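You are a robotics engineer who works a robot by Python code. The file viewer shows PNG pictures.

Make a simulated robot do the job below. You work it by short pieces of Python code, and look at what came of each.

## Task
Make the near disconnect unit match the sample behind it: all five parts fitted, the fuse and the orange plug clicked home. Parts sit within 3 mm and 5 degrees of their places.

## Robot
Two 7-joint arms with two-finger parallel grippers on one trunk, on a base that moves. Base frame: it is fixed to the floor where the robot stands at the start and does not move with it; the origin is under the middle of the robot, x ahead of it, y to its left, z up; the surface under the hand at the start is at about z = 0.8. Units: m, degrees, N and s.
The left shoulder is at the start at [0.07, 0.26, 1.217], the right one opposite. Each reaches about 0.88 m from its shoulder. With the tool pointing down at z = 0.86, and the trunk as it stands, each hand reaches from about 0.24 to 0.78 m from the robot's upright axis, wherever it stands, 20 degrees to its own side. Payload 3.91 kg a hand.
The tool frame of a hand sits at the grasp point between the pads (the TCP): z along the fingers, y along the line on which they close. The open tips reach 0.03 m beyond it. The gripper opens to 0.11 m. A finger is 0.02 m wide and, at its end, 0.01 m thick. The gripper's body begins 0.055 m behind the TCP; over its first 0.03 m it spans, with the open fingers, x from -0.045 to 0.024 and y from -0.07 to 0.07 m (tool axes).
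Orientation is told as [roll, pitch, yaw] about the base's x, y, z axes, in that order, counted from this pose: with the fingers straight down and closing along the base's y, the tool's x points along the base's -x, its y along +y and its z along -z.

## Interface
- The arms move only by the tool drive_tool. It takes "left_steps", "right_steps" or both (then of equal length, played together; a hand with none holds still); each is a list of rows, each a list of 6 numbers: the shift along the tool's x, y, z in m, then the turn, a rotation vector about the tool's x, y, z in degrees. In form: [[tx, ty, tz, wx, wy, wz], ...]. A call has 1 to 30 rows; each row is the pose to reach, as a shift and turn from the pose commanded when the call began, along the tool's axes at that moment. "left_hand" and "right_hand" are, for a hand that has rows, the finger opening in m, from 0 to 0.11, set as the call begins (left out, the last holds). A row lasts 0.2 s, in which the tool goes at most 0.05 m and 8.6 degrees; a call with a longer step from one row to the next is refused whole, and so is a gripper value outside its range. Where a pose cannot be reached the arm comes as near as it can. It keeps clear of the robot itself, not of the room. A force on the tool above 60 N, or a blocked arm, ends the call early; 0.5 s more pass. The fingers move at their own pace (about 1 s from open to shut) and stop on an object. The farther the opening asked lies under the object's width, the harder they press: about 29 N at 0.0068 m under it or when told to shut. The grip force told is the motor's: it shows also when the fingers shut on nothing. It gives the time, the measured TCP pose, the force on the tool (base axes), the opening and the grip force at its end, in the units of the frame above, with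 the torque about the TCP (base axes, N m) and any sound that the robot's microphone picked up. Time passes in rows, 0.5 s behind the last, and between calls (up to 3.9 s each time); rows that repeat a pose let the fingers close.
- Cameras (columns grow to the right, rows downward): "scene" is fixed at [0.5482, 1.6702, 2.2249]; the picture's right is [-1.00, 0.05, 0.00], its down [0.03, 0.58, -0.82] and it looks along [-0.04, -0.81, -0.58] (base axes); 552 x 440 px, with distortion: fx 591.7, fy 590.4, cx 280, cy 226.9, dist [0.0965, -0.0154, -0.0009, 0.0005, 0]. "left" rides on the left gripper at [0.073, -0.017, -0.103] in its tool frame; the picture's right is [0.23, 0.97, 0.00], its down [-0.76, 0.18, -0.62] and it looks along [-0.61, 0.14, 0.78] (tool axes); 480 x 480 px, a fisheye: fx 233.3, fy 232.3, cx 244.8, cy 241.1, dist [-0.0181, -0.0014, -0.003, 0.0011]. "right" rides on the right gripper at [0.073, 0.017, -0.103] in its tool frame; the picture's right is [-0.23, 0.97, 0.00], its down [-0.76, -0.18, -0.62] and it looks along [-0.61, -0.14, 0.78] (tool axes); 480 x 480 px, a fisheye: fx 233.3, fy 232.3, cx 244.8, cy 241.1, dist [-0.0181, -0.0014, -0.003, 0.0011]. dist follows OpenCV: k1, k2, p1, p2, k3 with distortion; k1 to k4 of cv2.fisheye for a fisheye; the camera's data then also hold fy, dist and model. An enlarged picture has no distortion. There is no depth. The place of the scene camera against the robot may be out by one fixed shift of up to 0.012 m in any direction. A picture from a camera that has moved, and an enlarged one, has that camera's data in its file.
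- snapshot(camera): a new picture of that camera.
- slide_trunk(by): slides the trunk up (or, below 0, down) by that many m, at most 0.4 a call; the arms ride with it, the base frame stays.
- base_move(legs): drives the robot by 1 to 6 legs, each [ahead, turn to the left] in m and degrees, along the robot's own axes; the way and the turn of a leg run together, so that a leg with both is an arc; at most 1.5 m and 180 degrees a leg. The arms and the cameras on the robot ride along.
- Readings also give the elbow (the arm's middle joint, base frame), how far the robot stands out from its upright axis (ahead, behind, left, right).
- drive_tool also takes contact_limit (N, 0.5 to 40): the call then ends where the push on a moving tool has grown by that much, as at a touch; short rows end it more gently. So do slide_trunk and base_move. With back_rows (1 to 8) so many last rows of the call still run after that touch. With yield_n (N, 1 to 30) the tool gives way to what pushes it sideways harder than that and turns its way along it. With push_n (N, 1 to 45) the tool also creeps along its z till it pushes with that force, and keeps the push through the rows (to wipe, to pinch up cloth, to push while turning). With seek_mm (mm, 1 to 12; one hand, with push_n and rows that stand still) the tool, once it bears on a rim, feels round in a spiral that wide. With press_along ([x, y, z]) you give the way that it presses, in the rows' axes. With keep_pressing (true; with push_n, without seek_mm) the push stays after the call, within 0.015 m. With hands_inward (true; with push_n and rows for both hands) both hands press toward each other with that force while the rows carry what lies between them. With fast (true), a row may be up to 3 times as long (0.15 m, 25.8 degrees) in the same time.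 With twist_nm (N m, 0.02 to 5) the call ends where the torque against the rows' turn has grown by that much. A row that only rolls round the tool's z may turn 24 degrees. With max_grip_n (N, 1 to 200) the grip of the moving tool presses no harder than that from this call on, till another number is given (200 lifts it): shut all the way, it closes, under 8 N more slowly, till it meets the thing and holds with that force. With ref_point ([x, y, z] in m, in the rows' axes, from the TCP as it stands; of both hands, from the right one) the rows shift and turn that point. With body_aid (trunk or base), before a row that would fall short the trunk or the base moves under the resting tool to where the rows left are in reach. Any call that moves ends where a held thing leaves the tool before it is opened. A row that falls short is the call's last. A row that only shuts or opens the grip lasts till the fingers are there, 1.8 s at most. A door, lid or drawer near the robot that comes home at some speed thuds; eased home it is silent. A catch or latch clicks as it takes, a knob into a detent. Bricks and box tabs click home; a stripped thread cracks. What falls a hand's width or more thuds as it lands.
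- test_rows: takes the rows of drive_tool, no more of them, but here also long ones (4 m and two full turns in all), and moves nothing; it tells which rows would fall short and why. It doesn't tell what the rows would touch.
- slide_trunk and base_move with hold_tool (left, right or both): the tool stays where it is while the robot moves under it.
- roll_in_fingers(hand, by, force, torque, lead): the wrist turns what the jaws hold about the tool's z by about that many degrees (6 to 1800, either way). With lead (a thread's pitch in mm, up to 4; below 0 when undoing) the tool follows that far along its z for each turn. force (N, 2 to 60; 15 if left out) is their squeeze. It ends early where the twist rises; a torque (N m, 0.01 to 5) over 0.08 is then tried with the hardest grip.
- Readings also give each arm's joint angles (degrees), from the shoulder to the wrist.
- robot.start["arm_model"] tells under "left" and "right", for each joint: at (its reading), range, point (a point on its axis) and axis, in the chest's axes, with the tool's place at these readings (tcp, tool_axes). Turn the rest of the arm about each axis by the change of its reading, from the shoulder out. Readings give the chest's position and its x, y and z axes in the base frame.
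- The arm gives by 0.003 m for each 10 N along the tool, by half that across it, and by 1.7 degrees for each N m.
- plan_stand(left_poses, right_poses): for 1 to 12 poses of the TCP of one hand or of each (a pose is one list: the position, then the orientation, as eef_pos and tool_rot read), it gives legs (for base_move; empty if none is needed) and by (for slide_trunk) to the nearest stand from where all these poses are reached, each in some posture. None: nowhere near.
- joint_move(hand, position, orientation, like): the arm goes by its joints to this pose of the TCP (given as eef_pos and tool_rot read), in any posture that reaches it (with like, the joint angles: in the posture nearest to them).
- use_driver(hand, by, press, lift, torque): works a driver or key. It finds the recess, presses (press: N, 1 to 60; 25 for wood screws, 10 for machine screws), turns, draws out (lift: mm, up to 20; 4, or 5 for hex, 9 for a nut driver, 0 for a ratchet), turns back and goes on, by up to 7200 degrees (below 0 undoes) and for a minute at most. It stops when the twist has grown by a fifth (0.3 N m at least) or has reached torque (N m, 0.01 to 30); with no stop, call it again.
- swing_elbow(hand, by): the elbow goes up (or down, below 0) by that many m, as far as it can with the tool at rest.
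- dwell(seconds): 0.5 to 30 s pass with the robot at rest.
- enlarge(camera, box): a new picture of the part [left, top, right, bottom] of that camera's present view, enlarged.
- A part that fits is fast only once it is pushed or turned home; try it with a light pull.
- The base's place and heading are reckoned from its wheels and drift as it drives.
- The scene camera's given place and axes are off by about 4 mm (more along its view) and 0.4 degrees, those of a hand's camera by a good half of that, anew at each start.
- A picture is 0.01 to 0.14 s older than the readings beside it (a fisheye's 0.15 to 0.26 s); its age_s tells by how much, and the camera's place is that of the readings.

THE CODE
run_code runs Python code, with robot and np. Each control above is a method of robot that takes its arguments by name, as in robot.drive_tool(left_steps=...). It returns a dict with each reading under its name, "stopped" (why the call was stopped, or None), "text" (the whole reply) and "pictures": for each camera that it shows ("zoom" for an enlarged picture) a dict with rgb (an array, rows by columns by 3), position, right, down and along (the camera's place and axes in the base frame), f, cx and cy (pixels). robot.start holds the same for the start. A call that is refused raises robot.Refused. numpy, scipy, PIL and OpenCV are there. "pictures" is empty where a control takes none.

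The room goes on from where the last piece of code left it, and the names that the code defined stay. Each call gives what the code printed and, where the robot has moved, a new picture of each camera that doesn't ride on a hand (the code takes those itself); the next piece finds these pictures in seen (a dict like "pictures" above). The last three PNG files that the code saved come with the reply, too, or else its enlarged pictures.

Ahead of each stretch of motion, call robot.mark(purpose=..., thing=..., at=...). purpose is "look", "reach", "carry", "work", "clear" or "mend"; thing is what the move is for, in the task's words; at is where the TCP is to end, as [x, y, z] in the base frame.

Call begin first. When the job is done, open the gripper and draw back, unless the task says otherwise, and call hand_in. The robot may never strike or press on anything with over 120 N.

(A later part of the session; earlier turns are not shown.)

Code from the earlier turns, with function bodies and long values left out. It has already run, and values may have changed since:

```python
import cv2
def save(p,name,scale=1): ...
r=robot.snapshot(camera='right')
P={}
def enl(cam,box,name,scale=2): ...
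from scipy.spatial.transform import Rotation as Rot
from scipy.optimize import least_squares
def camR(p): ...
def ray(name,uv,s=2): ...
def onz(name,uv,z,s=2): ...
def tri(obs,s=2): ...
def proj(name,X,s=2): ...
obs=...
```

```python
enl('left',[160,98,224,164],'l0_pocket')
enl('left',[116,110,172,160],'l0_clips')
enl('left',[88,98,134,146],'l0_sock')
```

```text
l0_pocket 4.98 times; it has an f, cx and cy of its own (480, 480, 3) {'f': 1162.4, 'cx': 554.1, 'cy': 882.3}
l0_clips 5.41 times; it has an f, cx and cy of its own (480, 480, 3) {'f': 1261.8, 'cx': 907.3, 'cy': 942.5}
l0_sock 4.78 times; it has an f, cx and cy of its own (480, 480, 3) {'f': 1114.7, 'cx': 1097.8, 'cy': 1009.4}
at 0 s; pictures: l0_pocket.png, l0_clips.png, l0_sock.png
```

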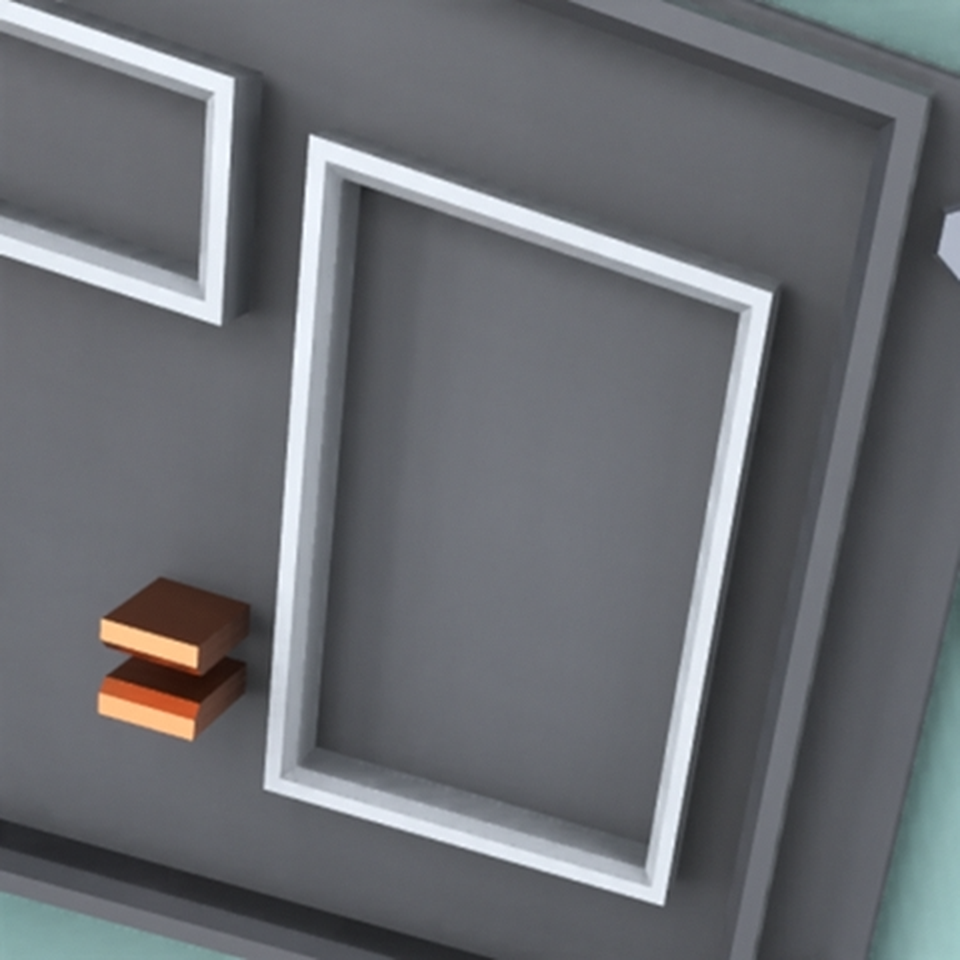

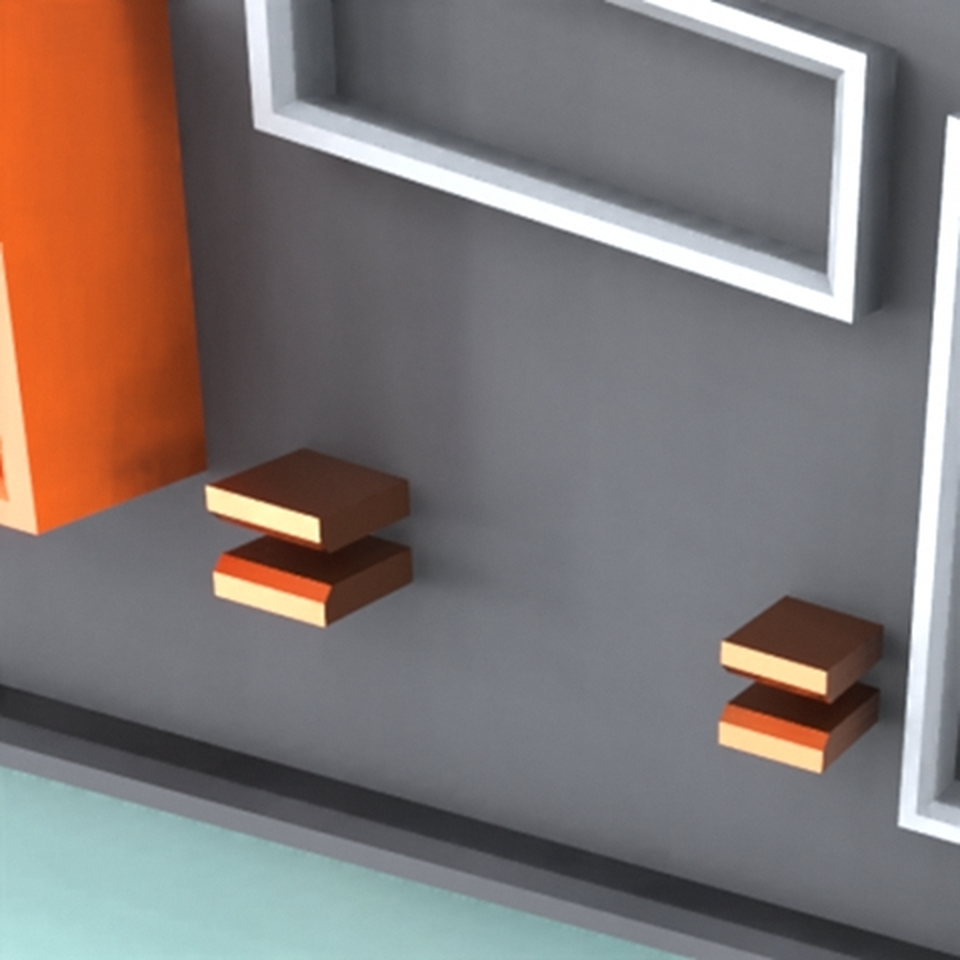

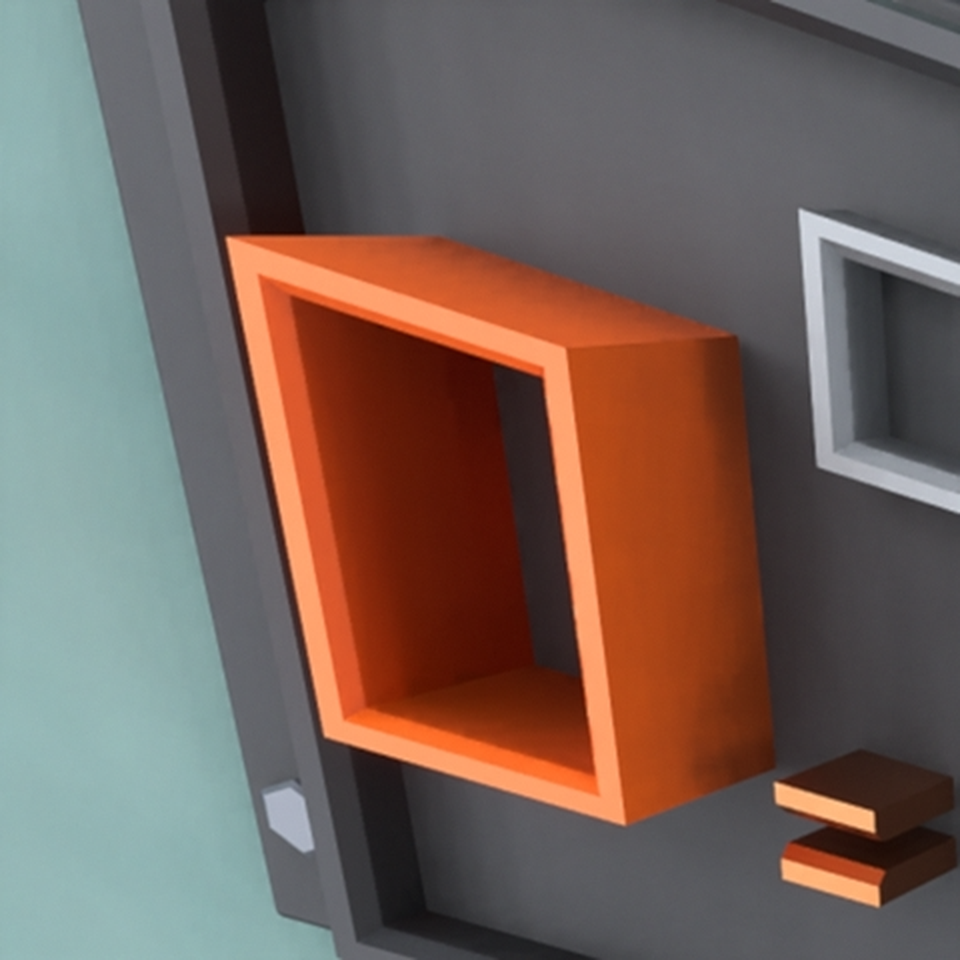

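```python
enl('right',[376,112,418,158],'r0_pocket')
enl('right',[352,108,396,156],'r0_clips')
enl('right',[310,98,366,168],'r0_sock')
```

```text
r0_pocket 4.72 times; it has an f, cx and cy of its own (480, 480, 3) {'f': 1100.1, 'cx': -738.7, 'cy': 931.0}
r0_clips 5.40 times; it has an f, cx and cy of its own (480, 480, 3) {'f': 1259.9, 'cx': -660.6, 'cy': 1007.2}
r0_sock 4.30 times; it has an f, cx and cy of its own (480, 480, 3) {'f': 1004.3, 'cx': -254.5, 'cy': 817.2}
at 0 s; pictures: r0_pocket.png, r0_clips.png, r0_sock.png
```

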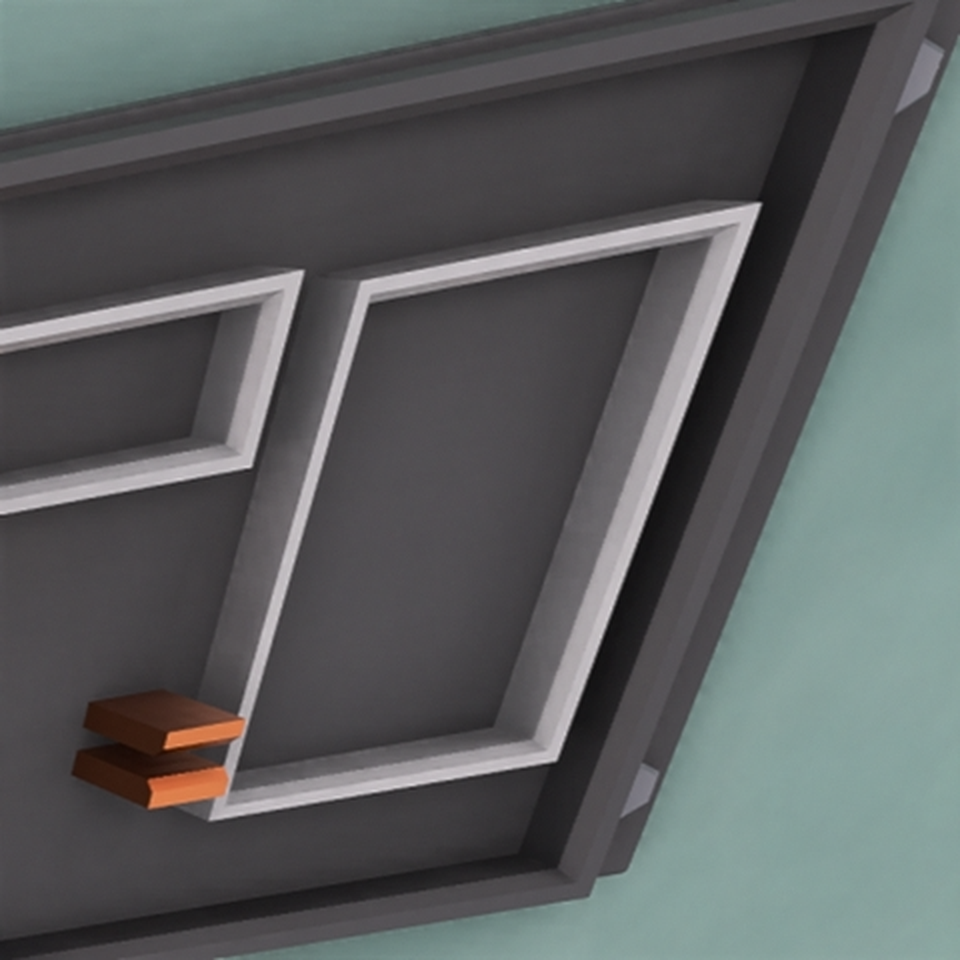

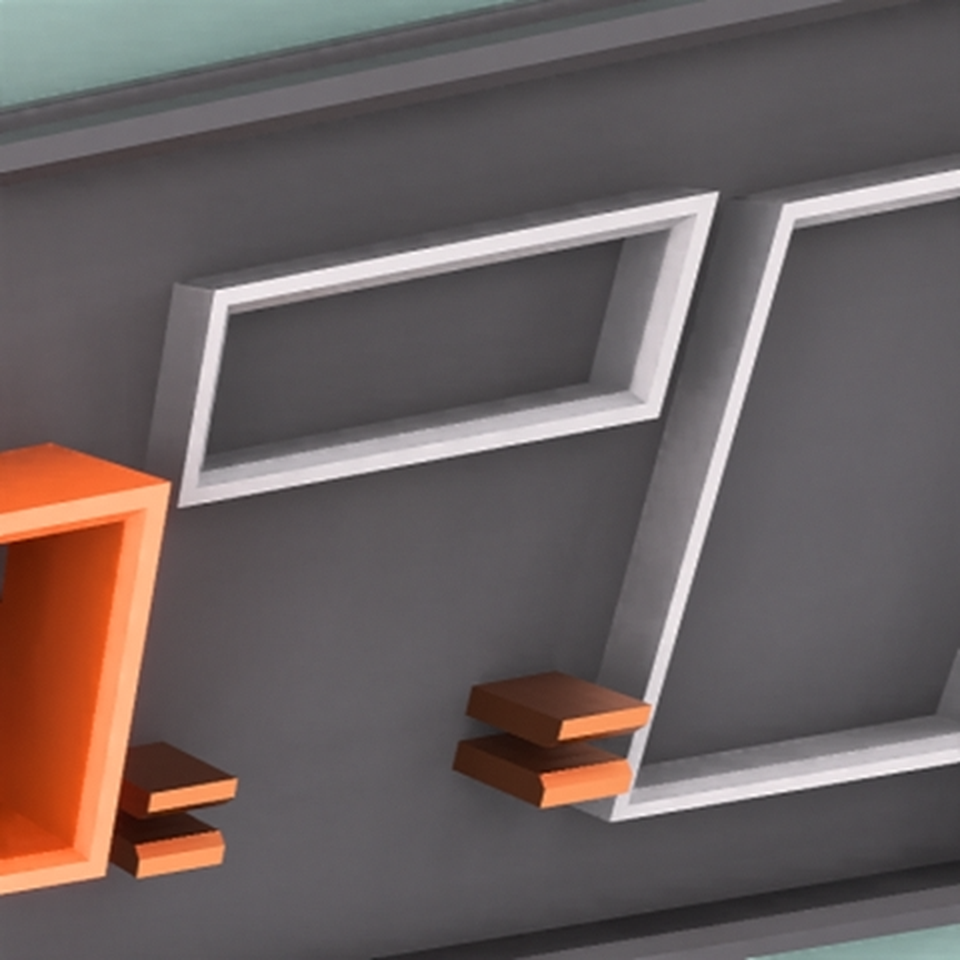

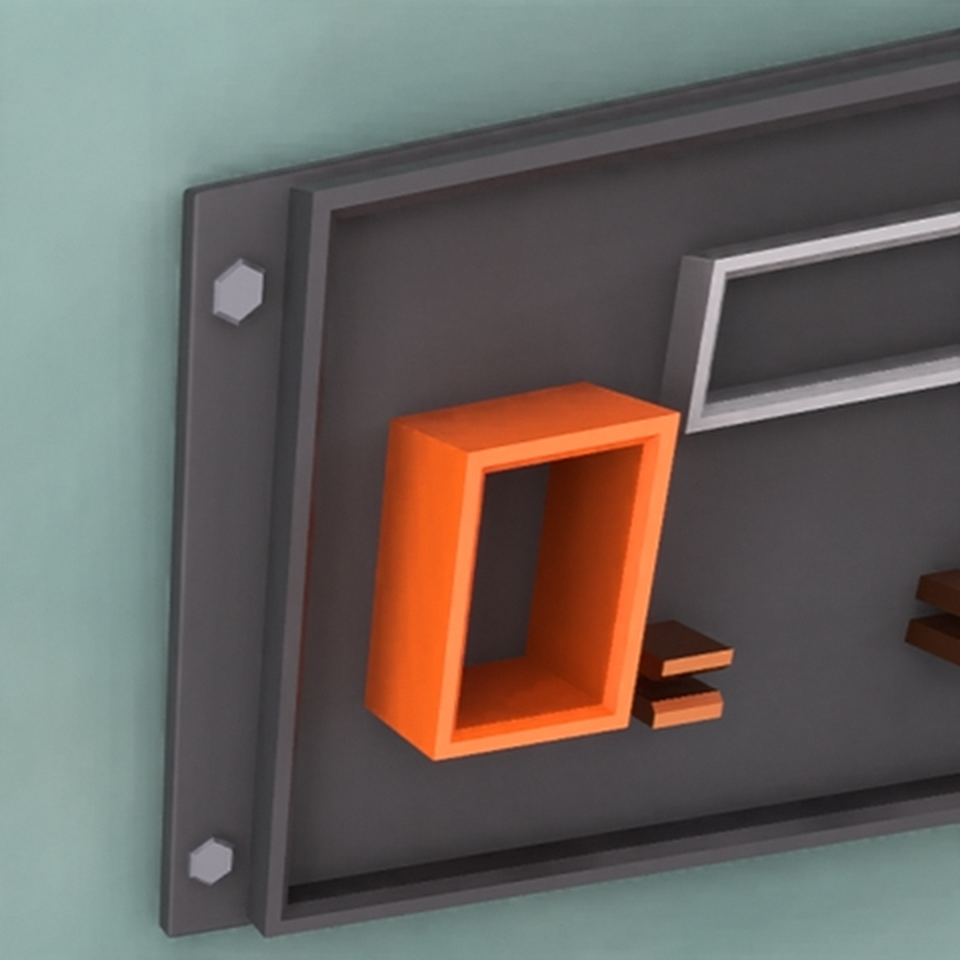

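```python
enl('left',[95,160,185,255],'l0_f1')
enl('left',[310,195,400,295],'l0_f2')
enl('scene',[272,212,308,246],'s_lfinger')
```

```text
l0_f1 3.83 times; it has an f, cx and cy of its own (480, 480, 3) {'f': 893.4, 'cx': 714.7, 'cy': 402.6}
l0_f2 3.91 times; it has an f, cx and cy of its own (480, 480, 3) {'f': 911.8, 'cx': -262.3, 'cy': 220.3}
s_lfinger 12.99 times; it has an f, cx and cy of its own (443, 552, 3) {'f': 7688.7, 'cx': 146.2, 'cy': 193.9}
at 0 s; pictures: l0_f1.png, l0_f2.png, s_lfinger.png
```

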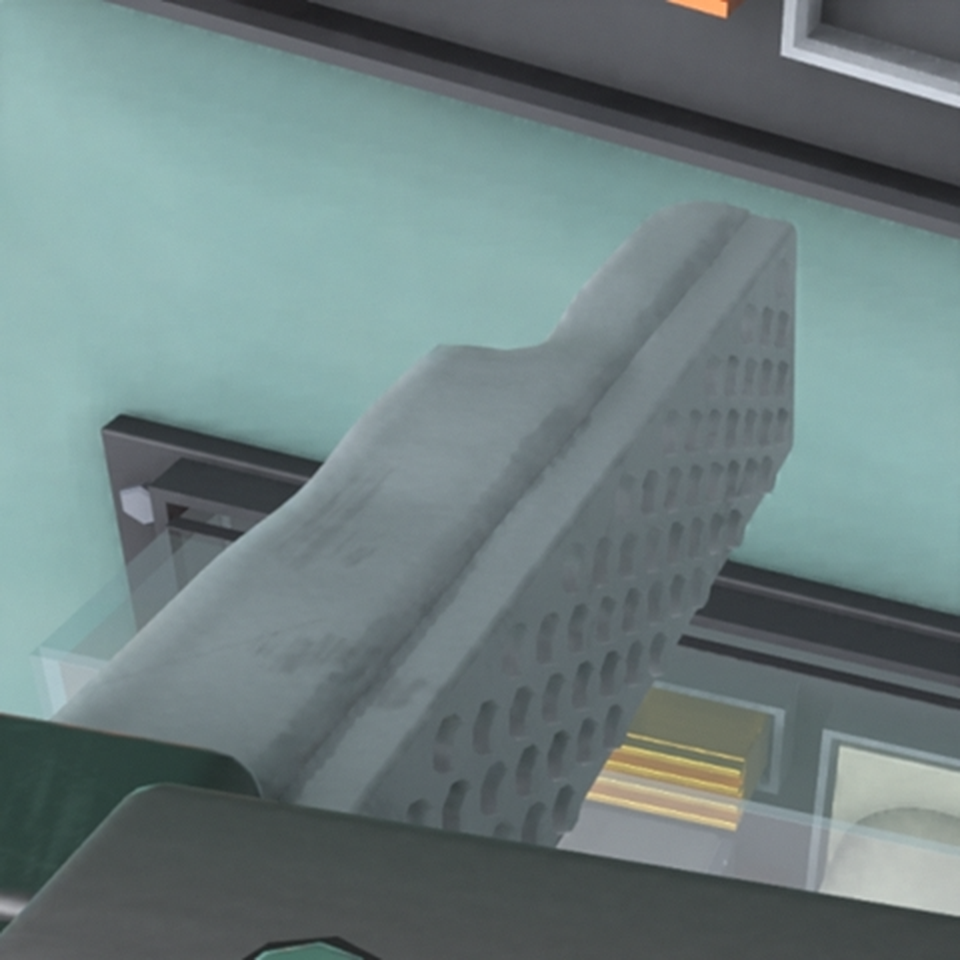

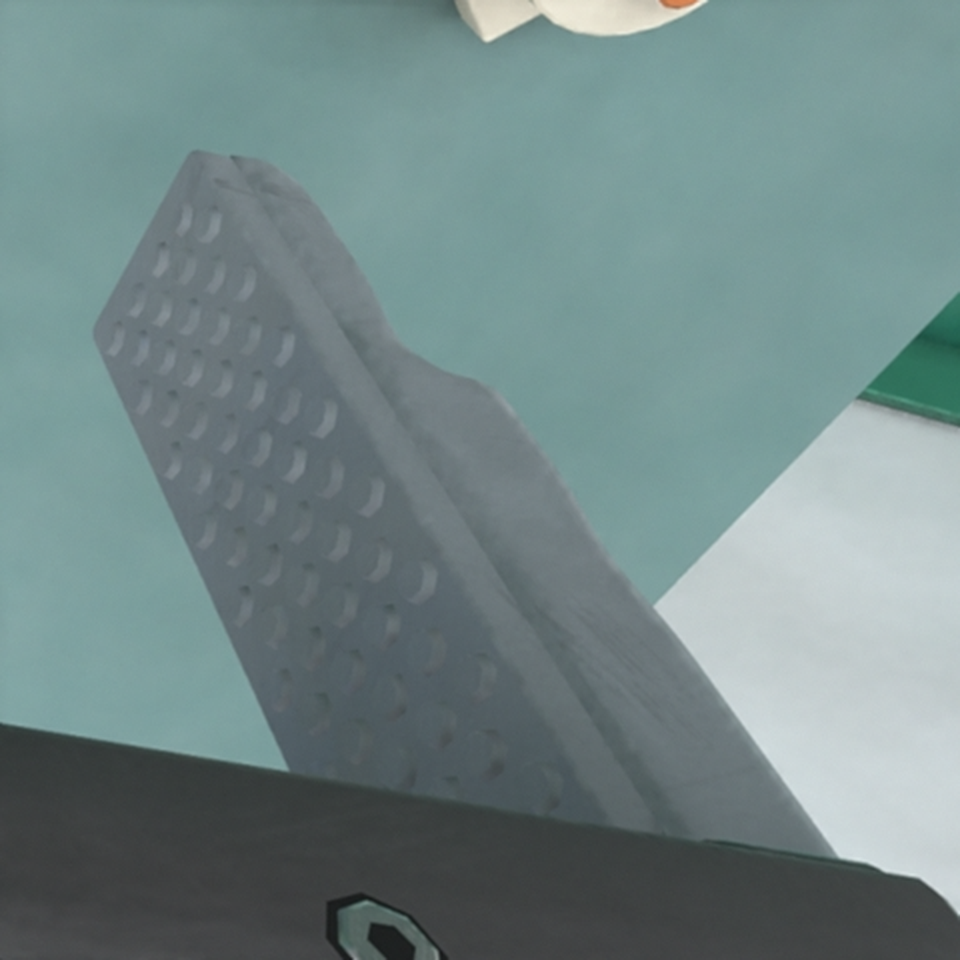

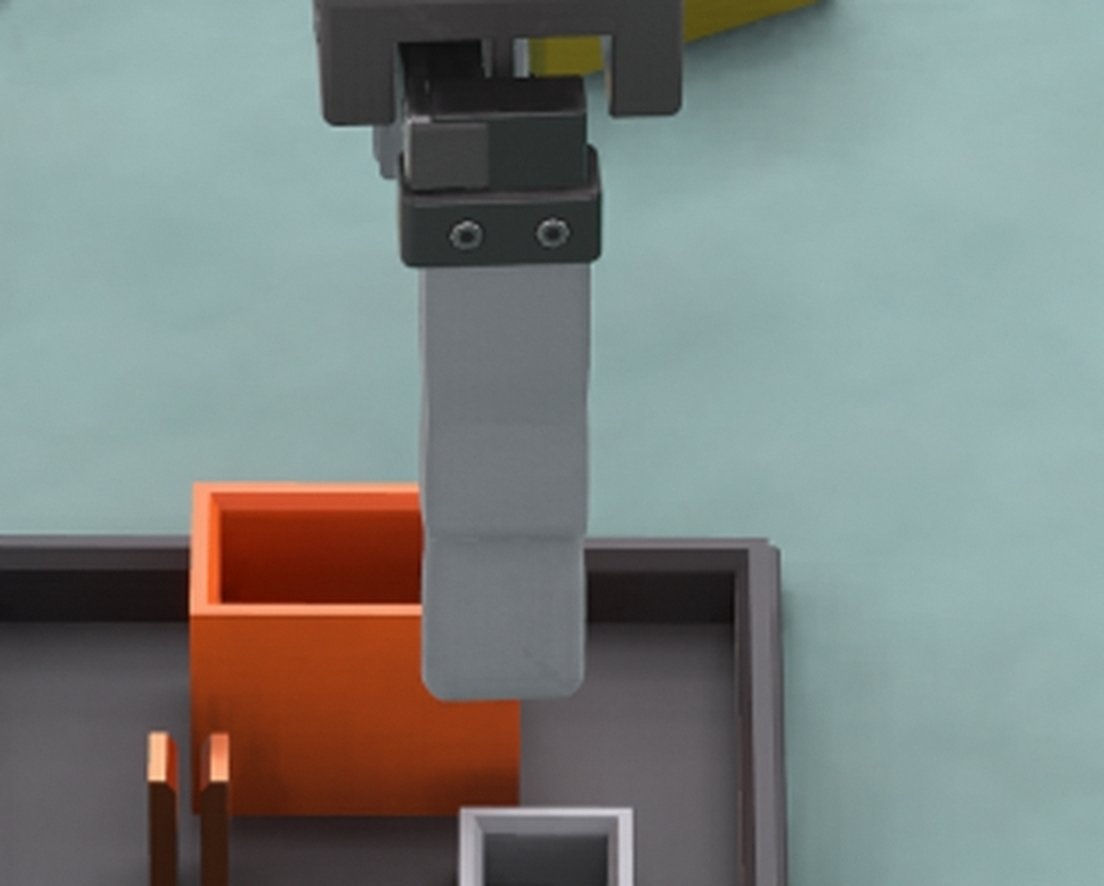

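```python
enl('right',[100,200,190,295],'r0_f1')
enl('right',[315,165,405,260],'r0_f2')
enl('left',[25,215,80,270],'l0_plug')
```

```text
r0_f1 4.12 times; it has an f, cx and cy of its own (480, 480, 3) {'f': 960.7, 'cx': 709.9, 'cy': 207.2}
r0_f2 3.65 times; it has an f, cx and cy of its own (480, 480, 3) {'f': 851.8, 'cx': -265.5, 'cy': 375.6}
l0_plug 3.55 times; it has an f, cx and cy of its own (480, 480, 3) {'f': 827.6, 'cx': 1195.8, 'cy': 232.0}
at 0 s; pictures: r0_f1.png, r0_f2.png, l0_plug.png
```

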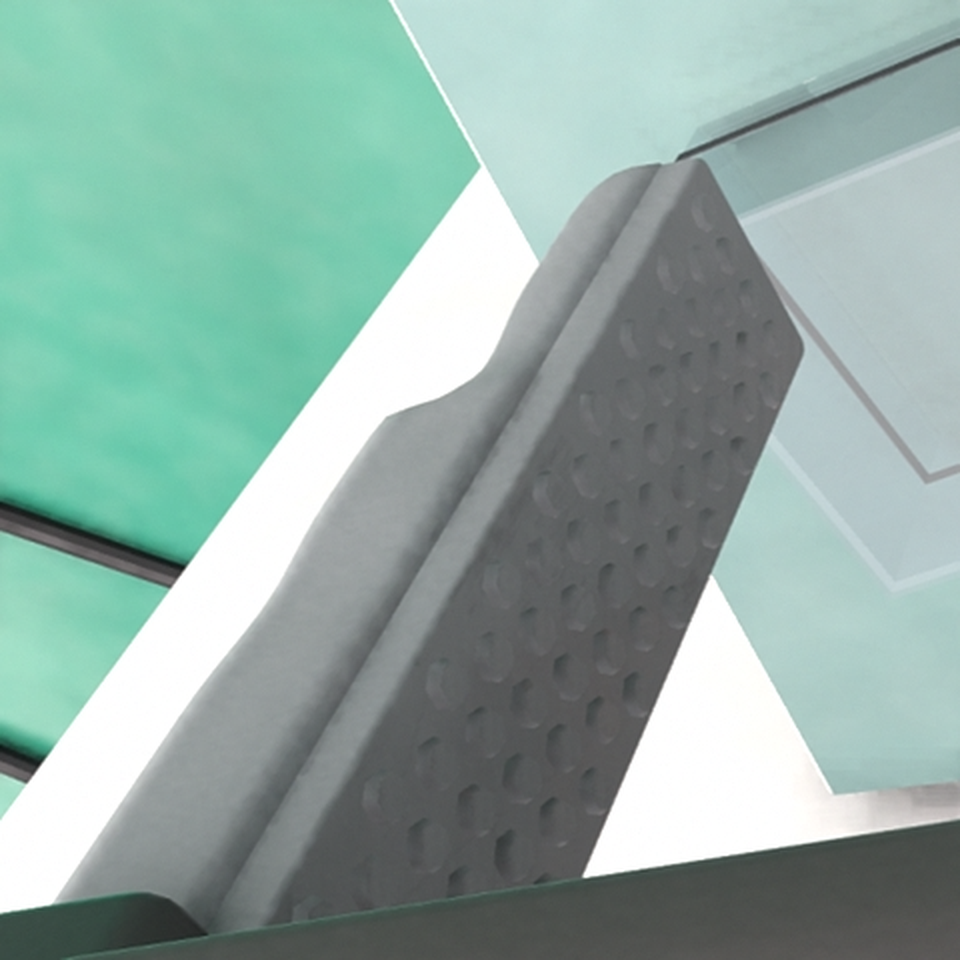

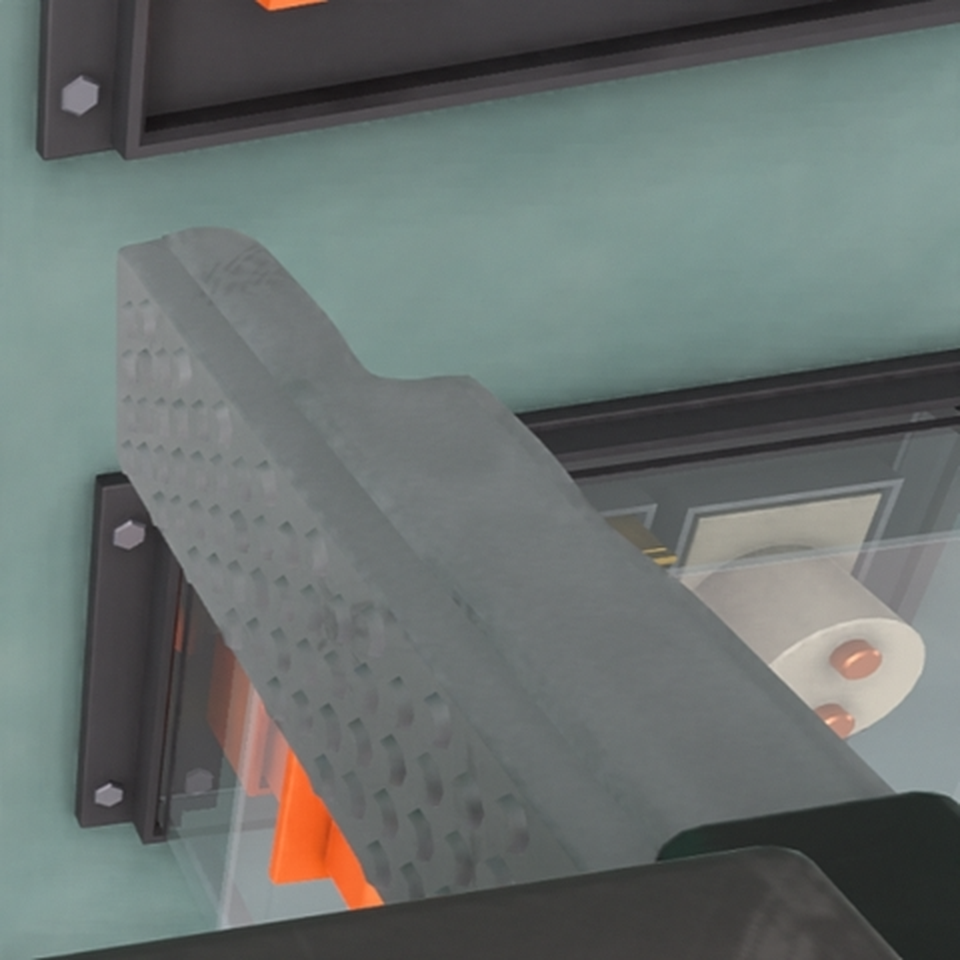

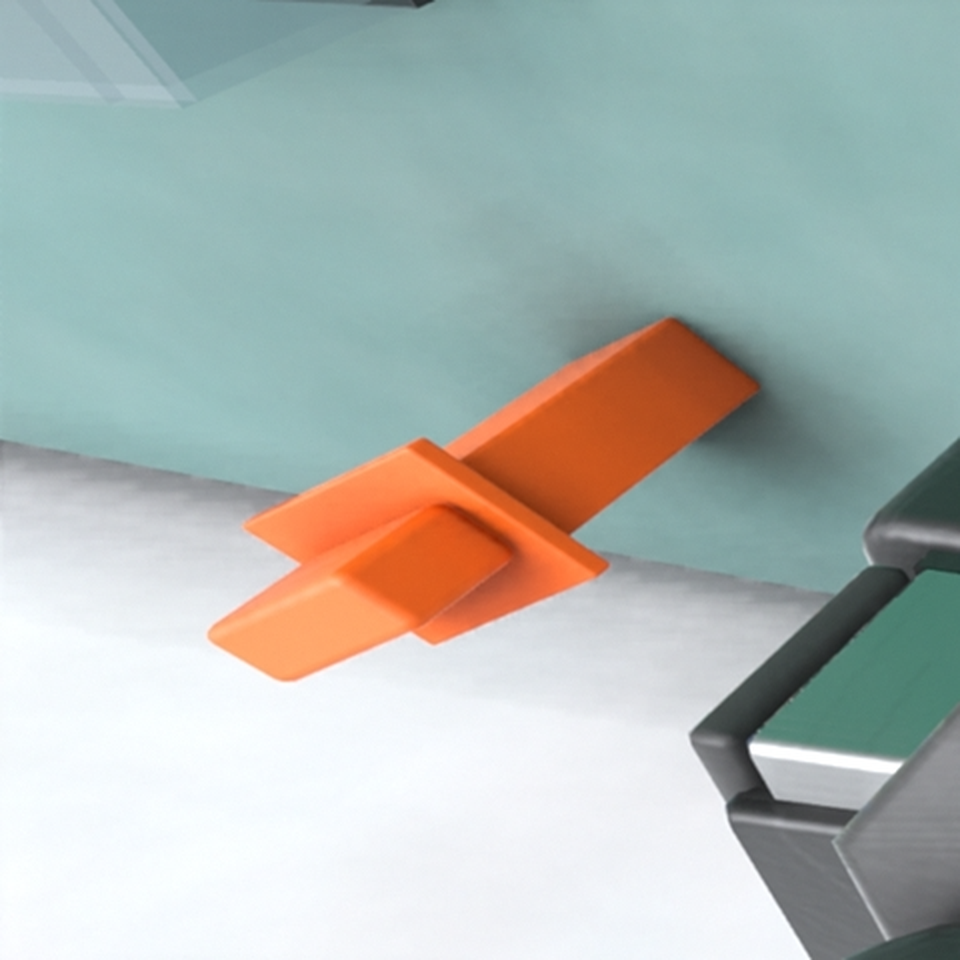

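```python
R0=np.diag([-1.,1,-1])
def rpyR(rpy): return Rot.from_euler('xyz',rpy,degrees=True).as_matrix()@R0
for h,n in(('left','l0'),('right','r0')):
    Rt=rpyR(robot.start[h+'_tool_rot']); print(robot.start[h+'_tool_rot'],robot.start[h+'_eef_pos'],Rt.T@(P[n]['position']-np.array(robot.start[h+'_eef_pos']))); print((Rt.T@camR(P[n])).T)
PAR={}  # name -> [prior, sigma]
V={}
def par(n,v,s):
    PAR[n]=(v,s); V[n]=v
mm=1e-3
for c,(st,sr) in {'S':(10*mm,.4),'L':(2*mm,.25),'R':(2*mm,.25)}.items():
    for a in 'xyz': par(c+'t'+a,0,st); par(c+'r'+a,0,sr)
par('Sf',0,0.004);par('Lf',0,0.002);par('Rf',0,0.002)
ST={}  # image -> (cam, station)
STN={}
def station(stn,cam,pos=None,rot=None):
    STN[stn]=(cam,pos,rot)
    if cam!='S':
        for a in 'xyz': par(stn+'_t'+a,0,0.3*mm); par(stn+'_r'+a,0,0.04)
station('S0','S'); station('L0','L',np.array(robot.start['left_eef_pos']),robot.start['left_tool_rot']); station('R0','R',np.array(robot.start['right_eef_pos']),robot.start['right_tool_rot'])
for n in P: ST[n]={'s':'S0','l':'L0','r':'R0'}[n[0]]
def rv(v,pre): return cv2.Rodrigues(np.radians([v[pre+'x'],v[pre+'y'],v[pre+'z']]).astype(float))[0]
def tv(v,pre): return np.array([v[pre+'x'],v[pre+'y'],v[pre+'z']])
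_cr={}
def cam(v,n,noise=True):
    p=P[n]; stn=ST[n]; c=STN[stn][0]
    if n not in _cr: _cr[n]=camR(p)
    Rn=_cr[n]; o=p['position']+Rn@tv(v,c+'t'); R=Rn@rv(v,c+'r')
    if c!='S' and noise: o=o+tv(v,stn+'_t'); R=rv(v,stn+'_r')@R
    return o,R,p['f']*(1+v[c+'f']),p['cx'],p['cy']
def pj(C,X):
    o,R,f,cx,cy=C; c=(np.atleast_2d(X)-o)@R
    return (np.c_[c[:,0]/c[:,2]*f+cx,c[:,1]/c[:,2]*f+cy]+0.5)*2-0.5
def ray(name,uv,s=2):
    o,R,f,cx,cy=cam(V,name); u=(uv[0]+0.5)/s-0.5; w=(uv[1]+0.5)/s-0.5
    d=R@np.array([(u-cx)/f,(w-cy)/f,1]); return o,d/np.linalg.norm(d)
def proj(name,X): return pj(cam(V,name),X)
import math
def W(v,ob,x,y,z):
    a=math.radians(v[ob+'a']); c,s=math.cos(a),math.sin(a)
    return np.array([v[ob+'x']+c*x-s*y,v[ob+'y']+s*x+c*y,v['tz']+z])
OBS=[]
def ob(img,body,ex,uv,sig=1.5):
    OBS.append((img,body,compile(ex,'e','eval'),np.array(uv,float),sig,ex))
def point(v,img,body,code):
    q=eval(code,{},v)
    if body=='T':
        c,pos,rot=STN[ST[img]]; return pos+rpyR(rot)@np.array(q)
    if body=='W': return np.array(q)
    return W(v,body,*q)
def solve(show=3.0):
    names=list(PAR); pri=np.array([PAR[n][0] for n in names]); sg=np.array([PAR[n][1] for n in names])
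    x0=(np.array([V[n] for n in names])-pri)/sg
    def res(x):
        v=dict(zip(names,pri+x*sg)); Cs={}; r=[]
        for img,body,code,uv,sig,ex in OBS:
            if img not in Cs: Cs[img]=cam(v,img)
            r.append((pj(Cs[img],point(v,img,body,code))[0]-uv)/sig)
        return np.concatenate(r+[x])
    s=least_squares(res,x0,loss='soft_l1',f_scale=2.0,max_nfev=30)
    V.update(zip(names,pri+s.x*sg)); cov=np.linalg.inv(s.jac.T@s.jac); global SD; SD=dict(zip(names,np.sqrt(np.diag(cov))*sg))
    r=s.fun[:2*len(OBS)].reshape(-1,2); print('rms',np.sqrt((r**2).mean()))
    for o,e in zip(OBS,r):
        if np.linalg.norm(e)>show: print('  out',o[0],o[1],o[5],o[3],e*o[4])
def show(*pre):
    for p_ in pre:
        print(' '.join(f"{n}={V[n]*(1 if (n[-1]=='a' or n[-2]=='r' and n[-1] in 'xyz' and (len(n)==3 and n[0] in 'SLR' or '_r' in n)) else 1000):.2f}±{SD[n]*(1 if (n[-1]=='a' or n[-2]=='r' and n[-1] in 'xyz' and (len(n)==3 and n[0] in 'SLR' or '_r' in n)) else 1000):.2f}" for n in PAR if n.startswith(p_)))
par('tz',0.8,0.02)
for n,v_ in dict(Ux=.46,Uy=-.15).items(): par(n,v_,.05)
par('Ua',-3.3,10)
for n,v_ in dict(ucX=0,ucY=.062,ucW=.038,ucL=.028,ucH=.018, ueX=-.029,ueY=-.006,ueW=.013,ueL=.032,ueH=.018, usX=0,usY=-.069,usW=.024,usL=.017,usH=.044,
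   umW=.063,umL=.104,umH=.019,ubW=.049,ubL=.114,ubH=.01,upW=.065,upL=.12,upH=.006,ufX=.024,ufY=-.008,ufW=.006,ufI=.0025,ufL=.034,ufM=.022,ufH=.03).items(): par(n,v_,.02)
def rect(img,body,pre,pts,sig=1.5,center=True):
    for k,uv in pts.items():
        sx,sy=k[0],k[1]
        ex=(f"({pre}X{sx}{pre}W,{pre}Y{sy}{pre}L,{pre}H)" if center else f"({sx}{pre}W,{sy}{pre}L,{pre}H)")
        ob(img,body,ex,uv,sig)
def clips(img,pts,sig=1.5):
    # key: x code (-W,-I,+I,+W), y code (-L,-M,+M,+L)
    for k,uv in pts.items(): ob(img,'U',f"(ufX{k[0]}uf{k[1]},ufY{k[2]}uf{k[3]},ufH)",uv,sig)
rect('l0_pocket','U','uc',{'--':(311,134),'-+':(774,292),'++':(664,905),'+-':(264,788)})
rect('l0_pocket','U','ue',{'-+':(235,77),'++':(221,325)})
rect('l0_clips','U','ue',{'-+':(866,54),'++':(852,323),'+-':(254,127)})
rect('l0_sock','U','ue',{'--':(799,209),'+-':(817,466)})
rect('l0_sock','U','us',{'--':(226,237),'-+':(567,348),'++':(626,825),'+-':(326,737)})
rect('l0_pocket','U','um',{'-+':(929,97)},2.5,False)
clips('l0_clips',{'-W-L':(206,485),'-W-M':(320,517),'+W-L':(215,595),'+W-M':(326,626),'-W+M':(722,640),'-W+L':(827,671),'+W+M':(719,743),'+W+L':(822,773),'-I-L':(208,511),'-I-M':(321,544),'+I-L':(214,571),'+I-M':(325,601),'-I+L':(826,696),'+I+L':(823,750)})
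rect('r0_pocket','U','uc',{'--':(360,281),'-+':(761,203),'++':(555,761),'+-':(210,820)})
rect('r0_pocket','U','ue',{'-+':(304,269),'++':(251,467)})
rect('r0_pocket','U','um',{'++':(589,896)},2.5,False)
rect('r0_clips','U','ue',{'--':(215,291),'-+':(718,192),'++':(658,416),'+-':(179,506)})
rect('r0_clips','U','uc',{'--':(783,205),'+-':(611,821)})
rect('r0_sock','U','us',{'--':(469,452),'-+':(680,413),'++':(628,727),'+-':(437,760)})
rect('r0_sock','U','um',{'--':(315,193),'+-':(265,937)},2.5,False)
rect('r0_sock','U','ub',{'--':(240,292),'+-':(212,862)},2,False)
clips('r0_clips',{'-W-L':(150,793),'-W-M':(237,778),'+W-L':(137,877),'+W-M':(222,862),'-W+M':(564,722),'-W+L':(650,706),'+W+M':(541,807),'+W+L':(627,792)})
rect('s_near','U','uc',{'--':(700,521),'-+':(702,652),'++':(406,651),'+-':(411,520)})
rect('s_near','U','ue',{'--':(710,358),'-+':(711,501),'++':(615,501),'+-':(615,358)})
rect('s_near','U','us',{'+-':(470,180),'++':(468,251)})
rect('s_near','U','um',{'--':(781,209),'-+':(796,681),'++':(311,680),'+-':(335,209)},2,False)
rect('s_near','U','ub',{'-+':(744,733),'++':(363,732)},1.5,False)
rect('s_near','U','up',{'-+':(804,761),'++':(303,759)},2,False)
rect('l_near','U','ub',{'-+':(895,575),'++':(841,818)},1.5,False)
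rect('l_near','U','um',{'--':(232,295),'-+':(879,529),'++':(817,846),'+-':(316,708)},2,False)
rect('l_near','U','up',{'--':(204,272),'-+':(923,534),'++':(850,849)},2,False)
rect('r_near','U','up',{'--':(84,491),'-+':(720,361),'++':(583,711),'+-':(75,795)},2,False)
ob('l0_sock','U','(usX-usW,usY+usL,uF)',(738,336),2); ob('l0_sock','U','(usX+usW,usY+usL,uF)',(776,766),2); ob('r0_sock','U','(usX-usW,usY-usL,uF)',(391,419),2); ob('r0_sock','U','(usX+usW,usY-usL,uF)',(366,707),2); ob('r0_sock','U','(usX-usW,usY+usL,uF)',(586,382),2)
par('uF',.006,.01)
# finger pads
par('gW',.0102,.001);par('gZ',.03,.001)
for img,y,a,b in(('l0_f1',-.055,(796,222),(795,448)),('l0_f2',.055,(192,148),(91,333)),('r0_f1',-.055,(702,156),(806,349)),('r0_f2',.055,(118,248),(119,466))):
    ob(img,'T',f'(gW,{y},gZ)',a,4); ob(img,'T',f'(-gW,{y},gZ)',b,4)
# contactor: local x along the long side
par('Cx',.453,.05);par('Cy',.2,.05);par('Ca',49,20)
for n,v_ in dict(cbW=.033,cbL=.023,cbH=.01,cS=.011,cSH=.056,cT=.05).items(): par(n,v_,.01)
rect('s_cont','C','cb',{'-+':(811,446),'++':(541,695),'+-':(294,564)},2.5,False)
ob('s_cont','C','(cbW,cbL,0)',(541,751),2.5)
rect('l_cont','C','cb',{'--':(225,477),'-+':(472,328),'+-':(331,732)},2,False)
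ob('l_cont','C','(-cbW,-cbL,0)',(204,459),2);ob('l_cont','C','(-cbW,cbL,0)',(443,312),2)
ob('s_cont','C','(-cS,0,cSH)',(599,251),2);ob('s_cont','C','(cS,0,cSH)',(511,330),2);ob('l_cont','C','(-cS,0,cSH)',(489,583),2);ob('l_cont','C','(cS,0,cSH)',(520,674),2)
ob('s_cont','C','(0,0,cT)',(555,321),2.5);ob('l_cont','C','(0,0,cT)',(491,613),3)
# fuse: local y along the blades
par('Fx',.685,.05);par('Fy',.11,.05);par('Fa',-8,20)
for n,v_ in dict(fbW=.014,fbL=.02,fbH=.036,flW=.0015,flL=.035,flH=.026,flB=.012,fD=.038).items(): par(n,v_,.01)
rect('s_fuse','F','fb',{'--':(634,297),'+-':(472,287),'++':(425,461),'-+':(592,471)},3,False)
rect('l_fuse','F','fb',{'--':(414,513),'-+':(661,584)},3,False)
ob('s_fuse','F','(-fbW,fbL,0)',(605,630),3);ob('s_fuse','F','(fbW,fbL,0)',(440,620),3)
ob('l_fuse','F','(-fbW,-fbL,0)',(396,363),3);ob('l_fuse','F','(-fbW,fbL,0)',(631,434),3)
rect('s_fuse','F','fl',{'++':(486,581),'-+':(504,582),'+-':(565,284),'--':(583,285)},2.5,False)
rect('l_fuse','F','fl',{'--':(288,490),'+-':(282,503),'-+':(695,607),'++':(688,620)},2.5,False)
ob('l_fuse','F','(-flW,-flL,flB)',(284,431),2.5);ob('l_fuse','F','(-flW,flL,flB)',(682,547),2.5);ob('s_fuse','F','(-flW,flL,flB)',(509,643),2.5)
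ob('s_fuse','F','(0,0,fD)',(529,367),2);ob('r_near','F','(0,0,fD)',(823,957),2)
solve(); show('S','L','R','t','U','u','g','C','c','F','f')
```

```text
[0.0, 0.0, 0.0] [0.4567, -0.0077, 1.0538] [ 0.0727 -0.0169 -0.1023]
[[ 0.2268  0.974  -0.0005]
 [-0.7623  0.1771 -0.6225]
 [-0.6062  0.1416  0.7826]]
[-0.1, 0.0, 0.0] [0.4195, -0.4006, 1.1347] [ 0.0734  0.0174 -0.1002]
[[-0.2282  0.9736 -0.0016]
 [-0.7624 -0.1797 -0.6216]
 [-0.6055 -0.1406  0.7833]]
rms 0.43749294517946996
Stx=-6.43±3.89 Srx=-0.05±0.10 Sty=5.44±3.97 Sry=-0.29±0.10 Stz=3.13±7.52 Srz=0.03±0.09 Sf=0.51±3.20
Ltx=-4.18±0.50 Lrx=-0.10±0.11 Lty=2.55±0.67 Lry=0.27±0.13 Ltz=1.19±0.83 Lrz=-0.18±0.08 Lf=0.48±1.75 L0_tx=0.07±0.30 L0_rx=0.00±0.04 L0_ty=-0.05±0.30 L0_ry=-0.00±0.04 L0_tz=0.01±0.30 L0_rz=0.01±0.04
Rtx=0.05±0.43 Rrx=0.04±0.11 Rty=0.72±0.66 Rry=-0.07±0.10 Rtz=0.84±0.83 Rrz=-0.16±0.08 Rf=0.45±1.81 R0_tx=0.02±0.30 R0_rx=-0.00±0.04 R0_ty=-0.00±0.30 R0_ry=0.00±0.04 R0_tz=-0.00±0.30 R0_rz=0.00±0.04
tz=799.71±1.33
Ux=466.69±0.54 Uy=-152.92±0.30 Ua=-3.23±0.09
ucX=0.06±0.13 ucY=63.90±0.16 ucW=38.89±0.10 ucL=27.95±0.08 ucH=19.61±0.57 ueX=-28.85±0.14 ueY=-4.99±0.14 ueW=12.96±0.05 ueL=31.94±0.07 ueH=19.63±0.60 usX=0.11±0.15 usY=-67.79±0.17 usW=24.91±0.07 usL=16.94±0.07 usH=45.50±0.62 umW=63.28±0.20 umL=105.37±0.23 umH=20.52±0.63 ubW=49.88±0.21 ubL=113.95±0.33 ubH=10.24±0.64 upW=65.47±0.26 upL=121.37±0.33 upH=6.97±0.64 ufX=25.07±0.13 ufY=-5.01±0.14 ufW=5.92±0.05 ufI=3.19±0.07 ufL=34.47±0.07 ufM=22.39±0.07 ufH=31.40±0.58 uF=7.69±0.71
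gW=9.71±0.13 gZ=30.00±0.84
Cx=464.69±0.65 Cy=204.81±1.04 Ca=49.60±0.22
cbW=34.40±0.22 cbL=23.77±0.15 cbH=10.98±0.43 cS=11.02±0.22 cSH=54.85±0.47 cT=48.73±0.61
Fx=696.83±1.02 Fy=113.92±0.91 Fa=-8.05±0.22
fbW=13.14±0.18 fbL=20.49±0.20 fbH=33.67±0.40 flW=1.40±0.14 flL=34.83±0.18 flH=22.70±0.36 flB=9.53±0.46 fD=36.22±0.51
at 0 s; pictures: none, as the robot has not moved
```

```python
print(r['text'], r.keys()); print(P['r0']['position'],P['r0_f2']['position'],P['l0']['position'],P['l0_plug']['position'])
# resistor: local y along its length
par('Ex',.40,.05);par('Ey',-.43,.05);par('Ea',-60,30)
for n,v_ in dict(ebW=.009,ebL=.028,ebH=.035).items(): par(n,v_,.01)
rect('r_res','E','eb',{'--':(426,305),'-+':(665,623),'++':(584,697),'+-':(342,390)},2,False)
ob('r_res','E','(-ebW,-ebL,0)',(447,283),3);ob('r_res','E','(-ebW,ebL,0)',(668,577),4)
for uv in[(426,305),(665,623),(584,697),(342,390)]: print(onz('r_res',uv,.835))
for uv in[(643,388),(598,349)]: print(onz('s_res',uv,.835))
print(onz('s_res',(639,527),.8))
for k in obs:
    if k.startswith(('cov','plug')): print(k,*tri(obs[k]))
print(tri({'s_cover':(367,511),'r_cover':(794,727),'l0_plug':(413,445)}),tri({'s_cover':(253,558),'r_cover':(870,775),'l0_plug':(597,574)}),tri({'s_cover':(144,474),'l0_plug':(435,645)}),tri({'r_cover':(686,806),'l0_plug':(244,527)}))
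print(tri({'s_cover':(339,697),'r_cover':(778,632),'l0_plug':(672,316)}),tri({'s_cover':(275,723),'l0_plug':(761,387)}))
enl('right',[183,214,229,252],'r0_handle'); enl('right',[215,170,272,240],'r0_win'); enl('scene',[230,175,272,220],'s_cover2')
for n in('r0_handle','r0_win'): ST[n]='R0'
ST['s_cover2']='S0'
```

```text
taken dict_keys(['stopped', 'text', 'taken', 'pictures'])
[ 0.3461 -0.383   1.2349] [ 0.3461 -0.383   1.2349] [ 0.384  -0.0246  1.1561] [ 0.384  -0.0246  1.1561]
[ 0.3727 -0.4344  0.835 ]
[ 0.4222 -0.4102  0.835 ]
[ 0.4298 -0.4257  0.835 ]
[ 0.3802 -0.4501  0.835 ]
[ 0.3731 -0.4302  0.835 ]
[ 0.3808 -0.4444  0.835 ]
[ 0.373  -0.4343  0.8   ]
cov_win1 [ 0.5524 -0.4706  0.8652] [0.2376 0.2376]
cov_win2 [ 0.5465 -0.4347  0.8644] [0.0512 0.0512]
cov_win3 [ 0.5985 -0.4261  0.8639] [0.1827 0.1827]
cov_win4 [ 0.6045 -0.4614  0.8654] [0.3133 0.3133]
cov_g1 [ 0.5127 -0.4268  0.8157] [0.0327 0.0327]
cov_g2 [ 0.6272 -0.4064  0.8154] [0.1759 0.1759]
cov_g3 [ 0.6619 -0.6025  0.816 ] [0.2995 0.2995]
plug_fl [ 0.707  -0.4003  0.8688] [0.19 0.19]
plug_fl2 [ 0.74   -0.3758  0.869 ] [0.3538 0.3538]
plug_b [ 0.7197 -0.4021  0.8001] [0.2408 0.2408]
(array([ 0.7073, -0.4002,  0.8685]), array([0.461 , 0.5599, 0.8581])) (array([ 0.74  , -0.3758,  0.8689]), array([0.4554, 0.2687, 0.2133])) (array([ 0.7753, -0.4238,  0.8689]), array([0.2646, 0.2646])) (array([ 0.7422, -0.4482,  0.8682]), array([0.3783, 0.3783]))
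(array([ 0.7195, -0.4022,  0.7999]), array([0.4421, 0.2553, 0.4909])) (array([ 0.7386, -0.3882,  0.8004]), array([0.4246, 0.4246]))
r0_handle 7.68 times; it has an f, cx and cy of its own (480, 480, 3) {'f': 1790.6, 'cx': 545.2, 'cy': 304.7}
r0_win 6.56 times; it has an f, cx and cy of its own (480, 480, 3) {'f': 1530.2, 'cx': 249.0, 'cy': 486.8}
s_cover2 9.83 times; it has an f, cx and cy of its own (443, 552, 3) {'f': 5818.5, 'cx': 561.2, 'cy': 510.6}
at 0 s; pictures: r0_handle.png, r0_win.png, s_cover2.png
```

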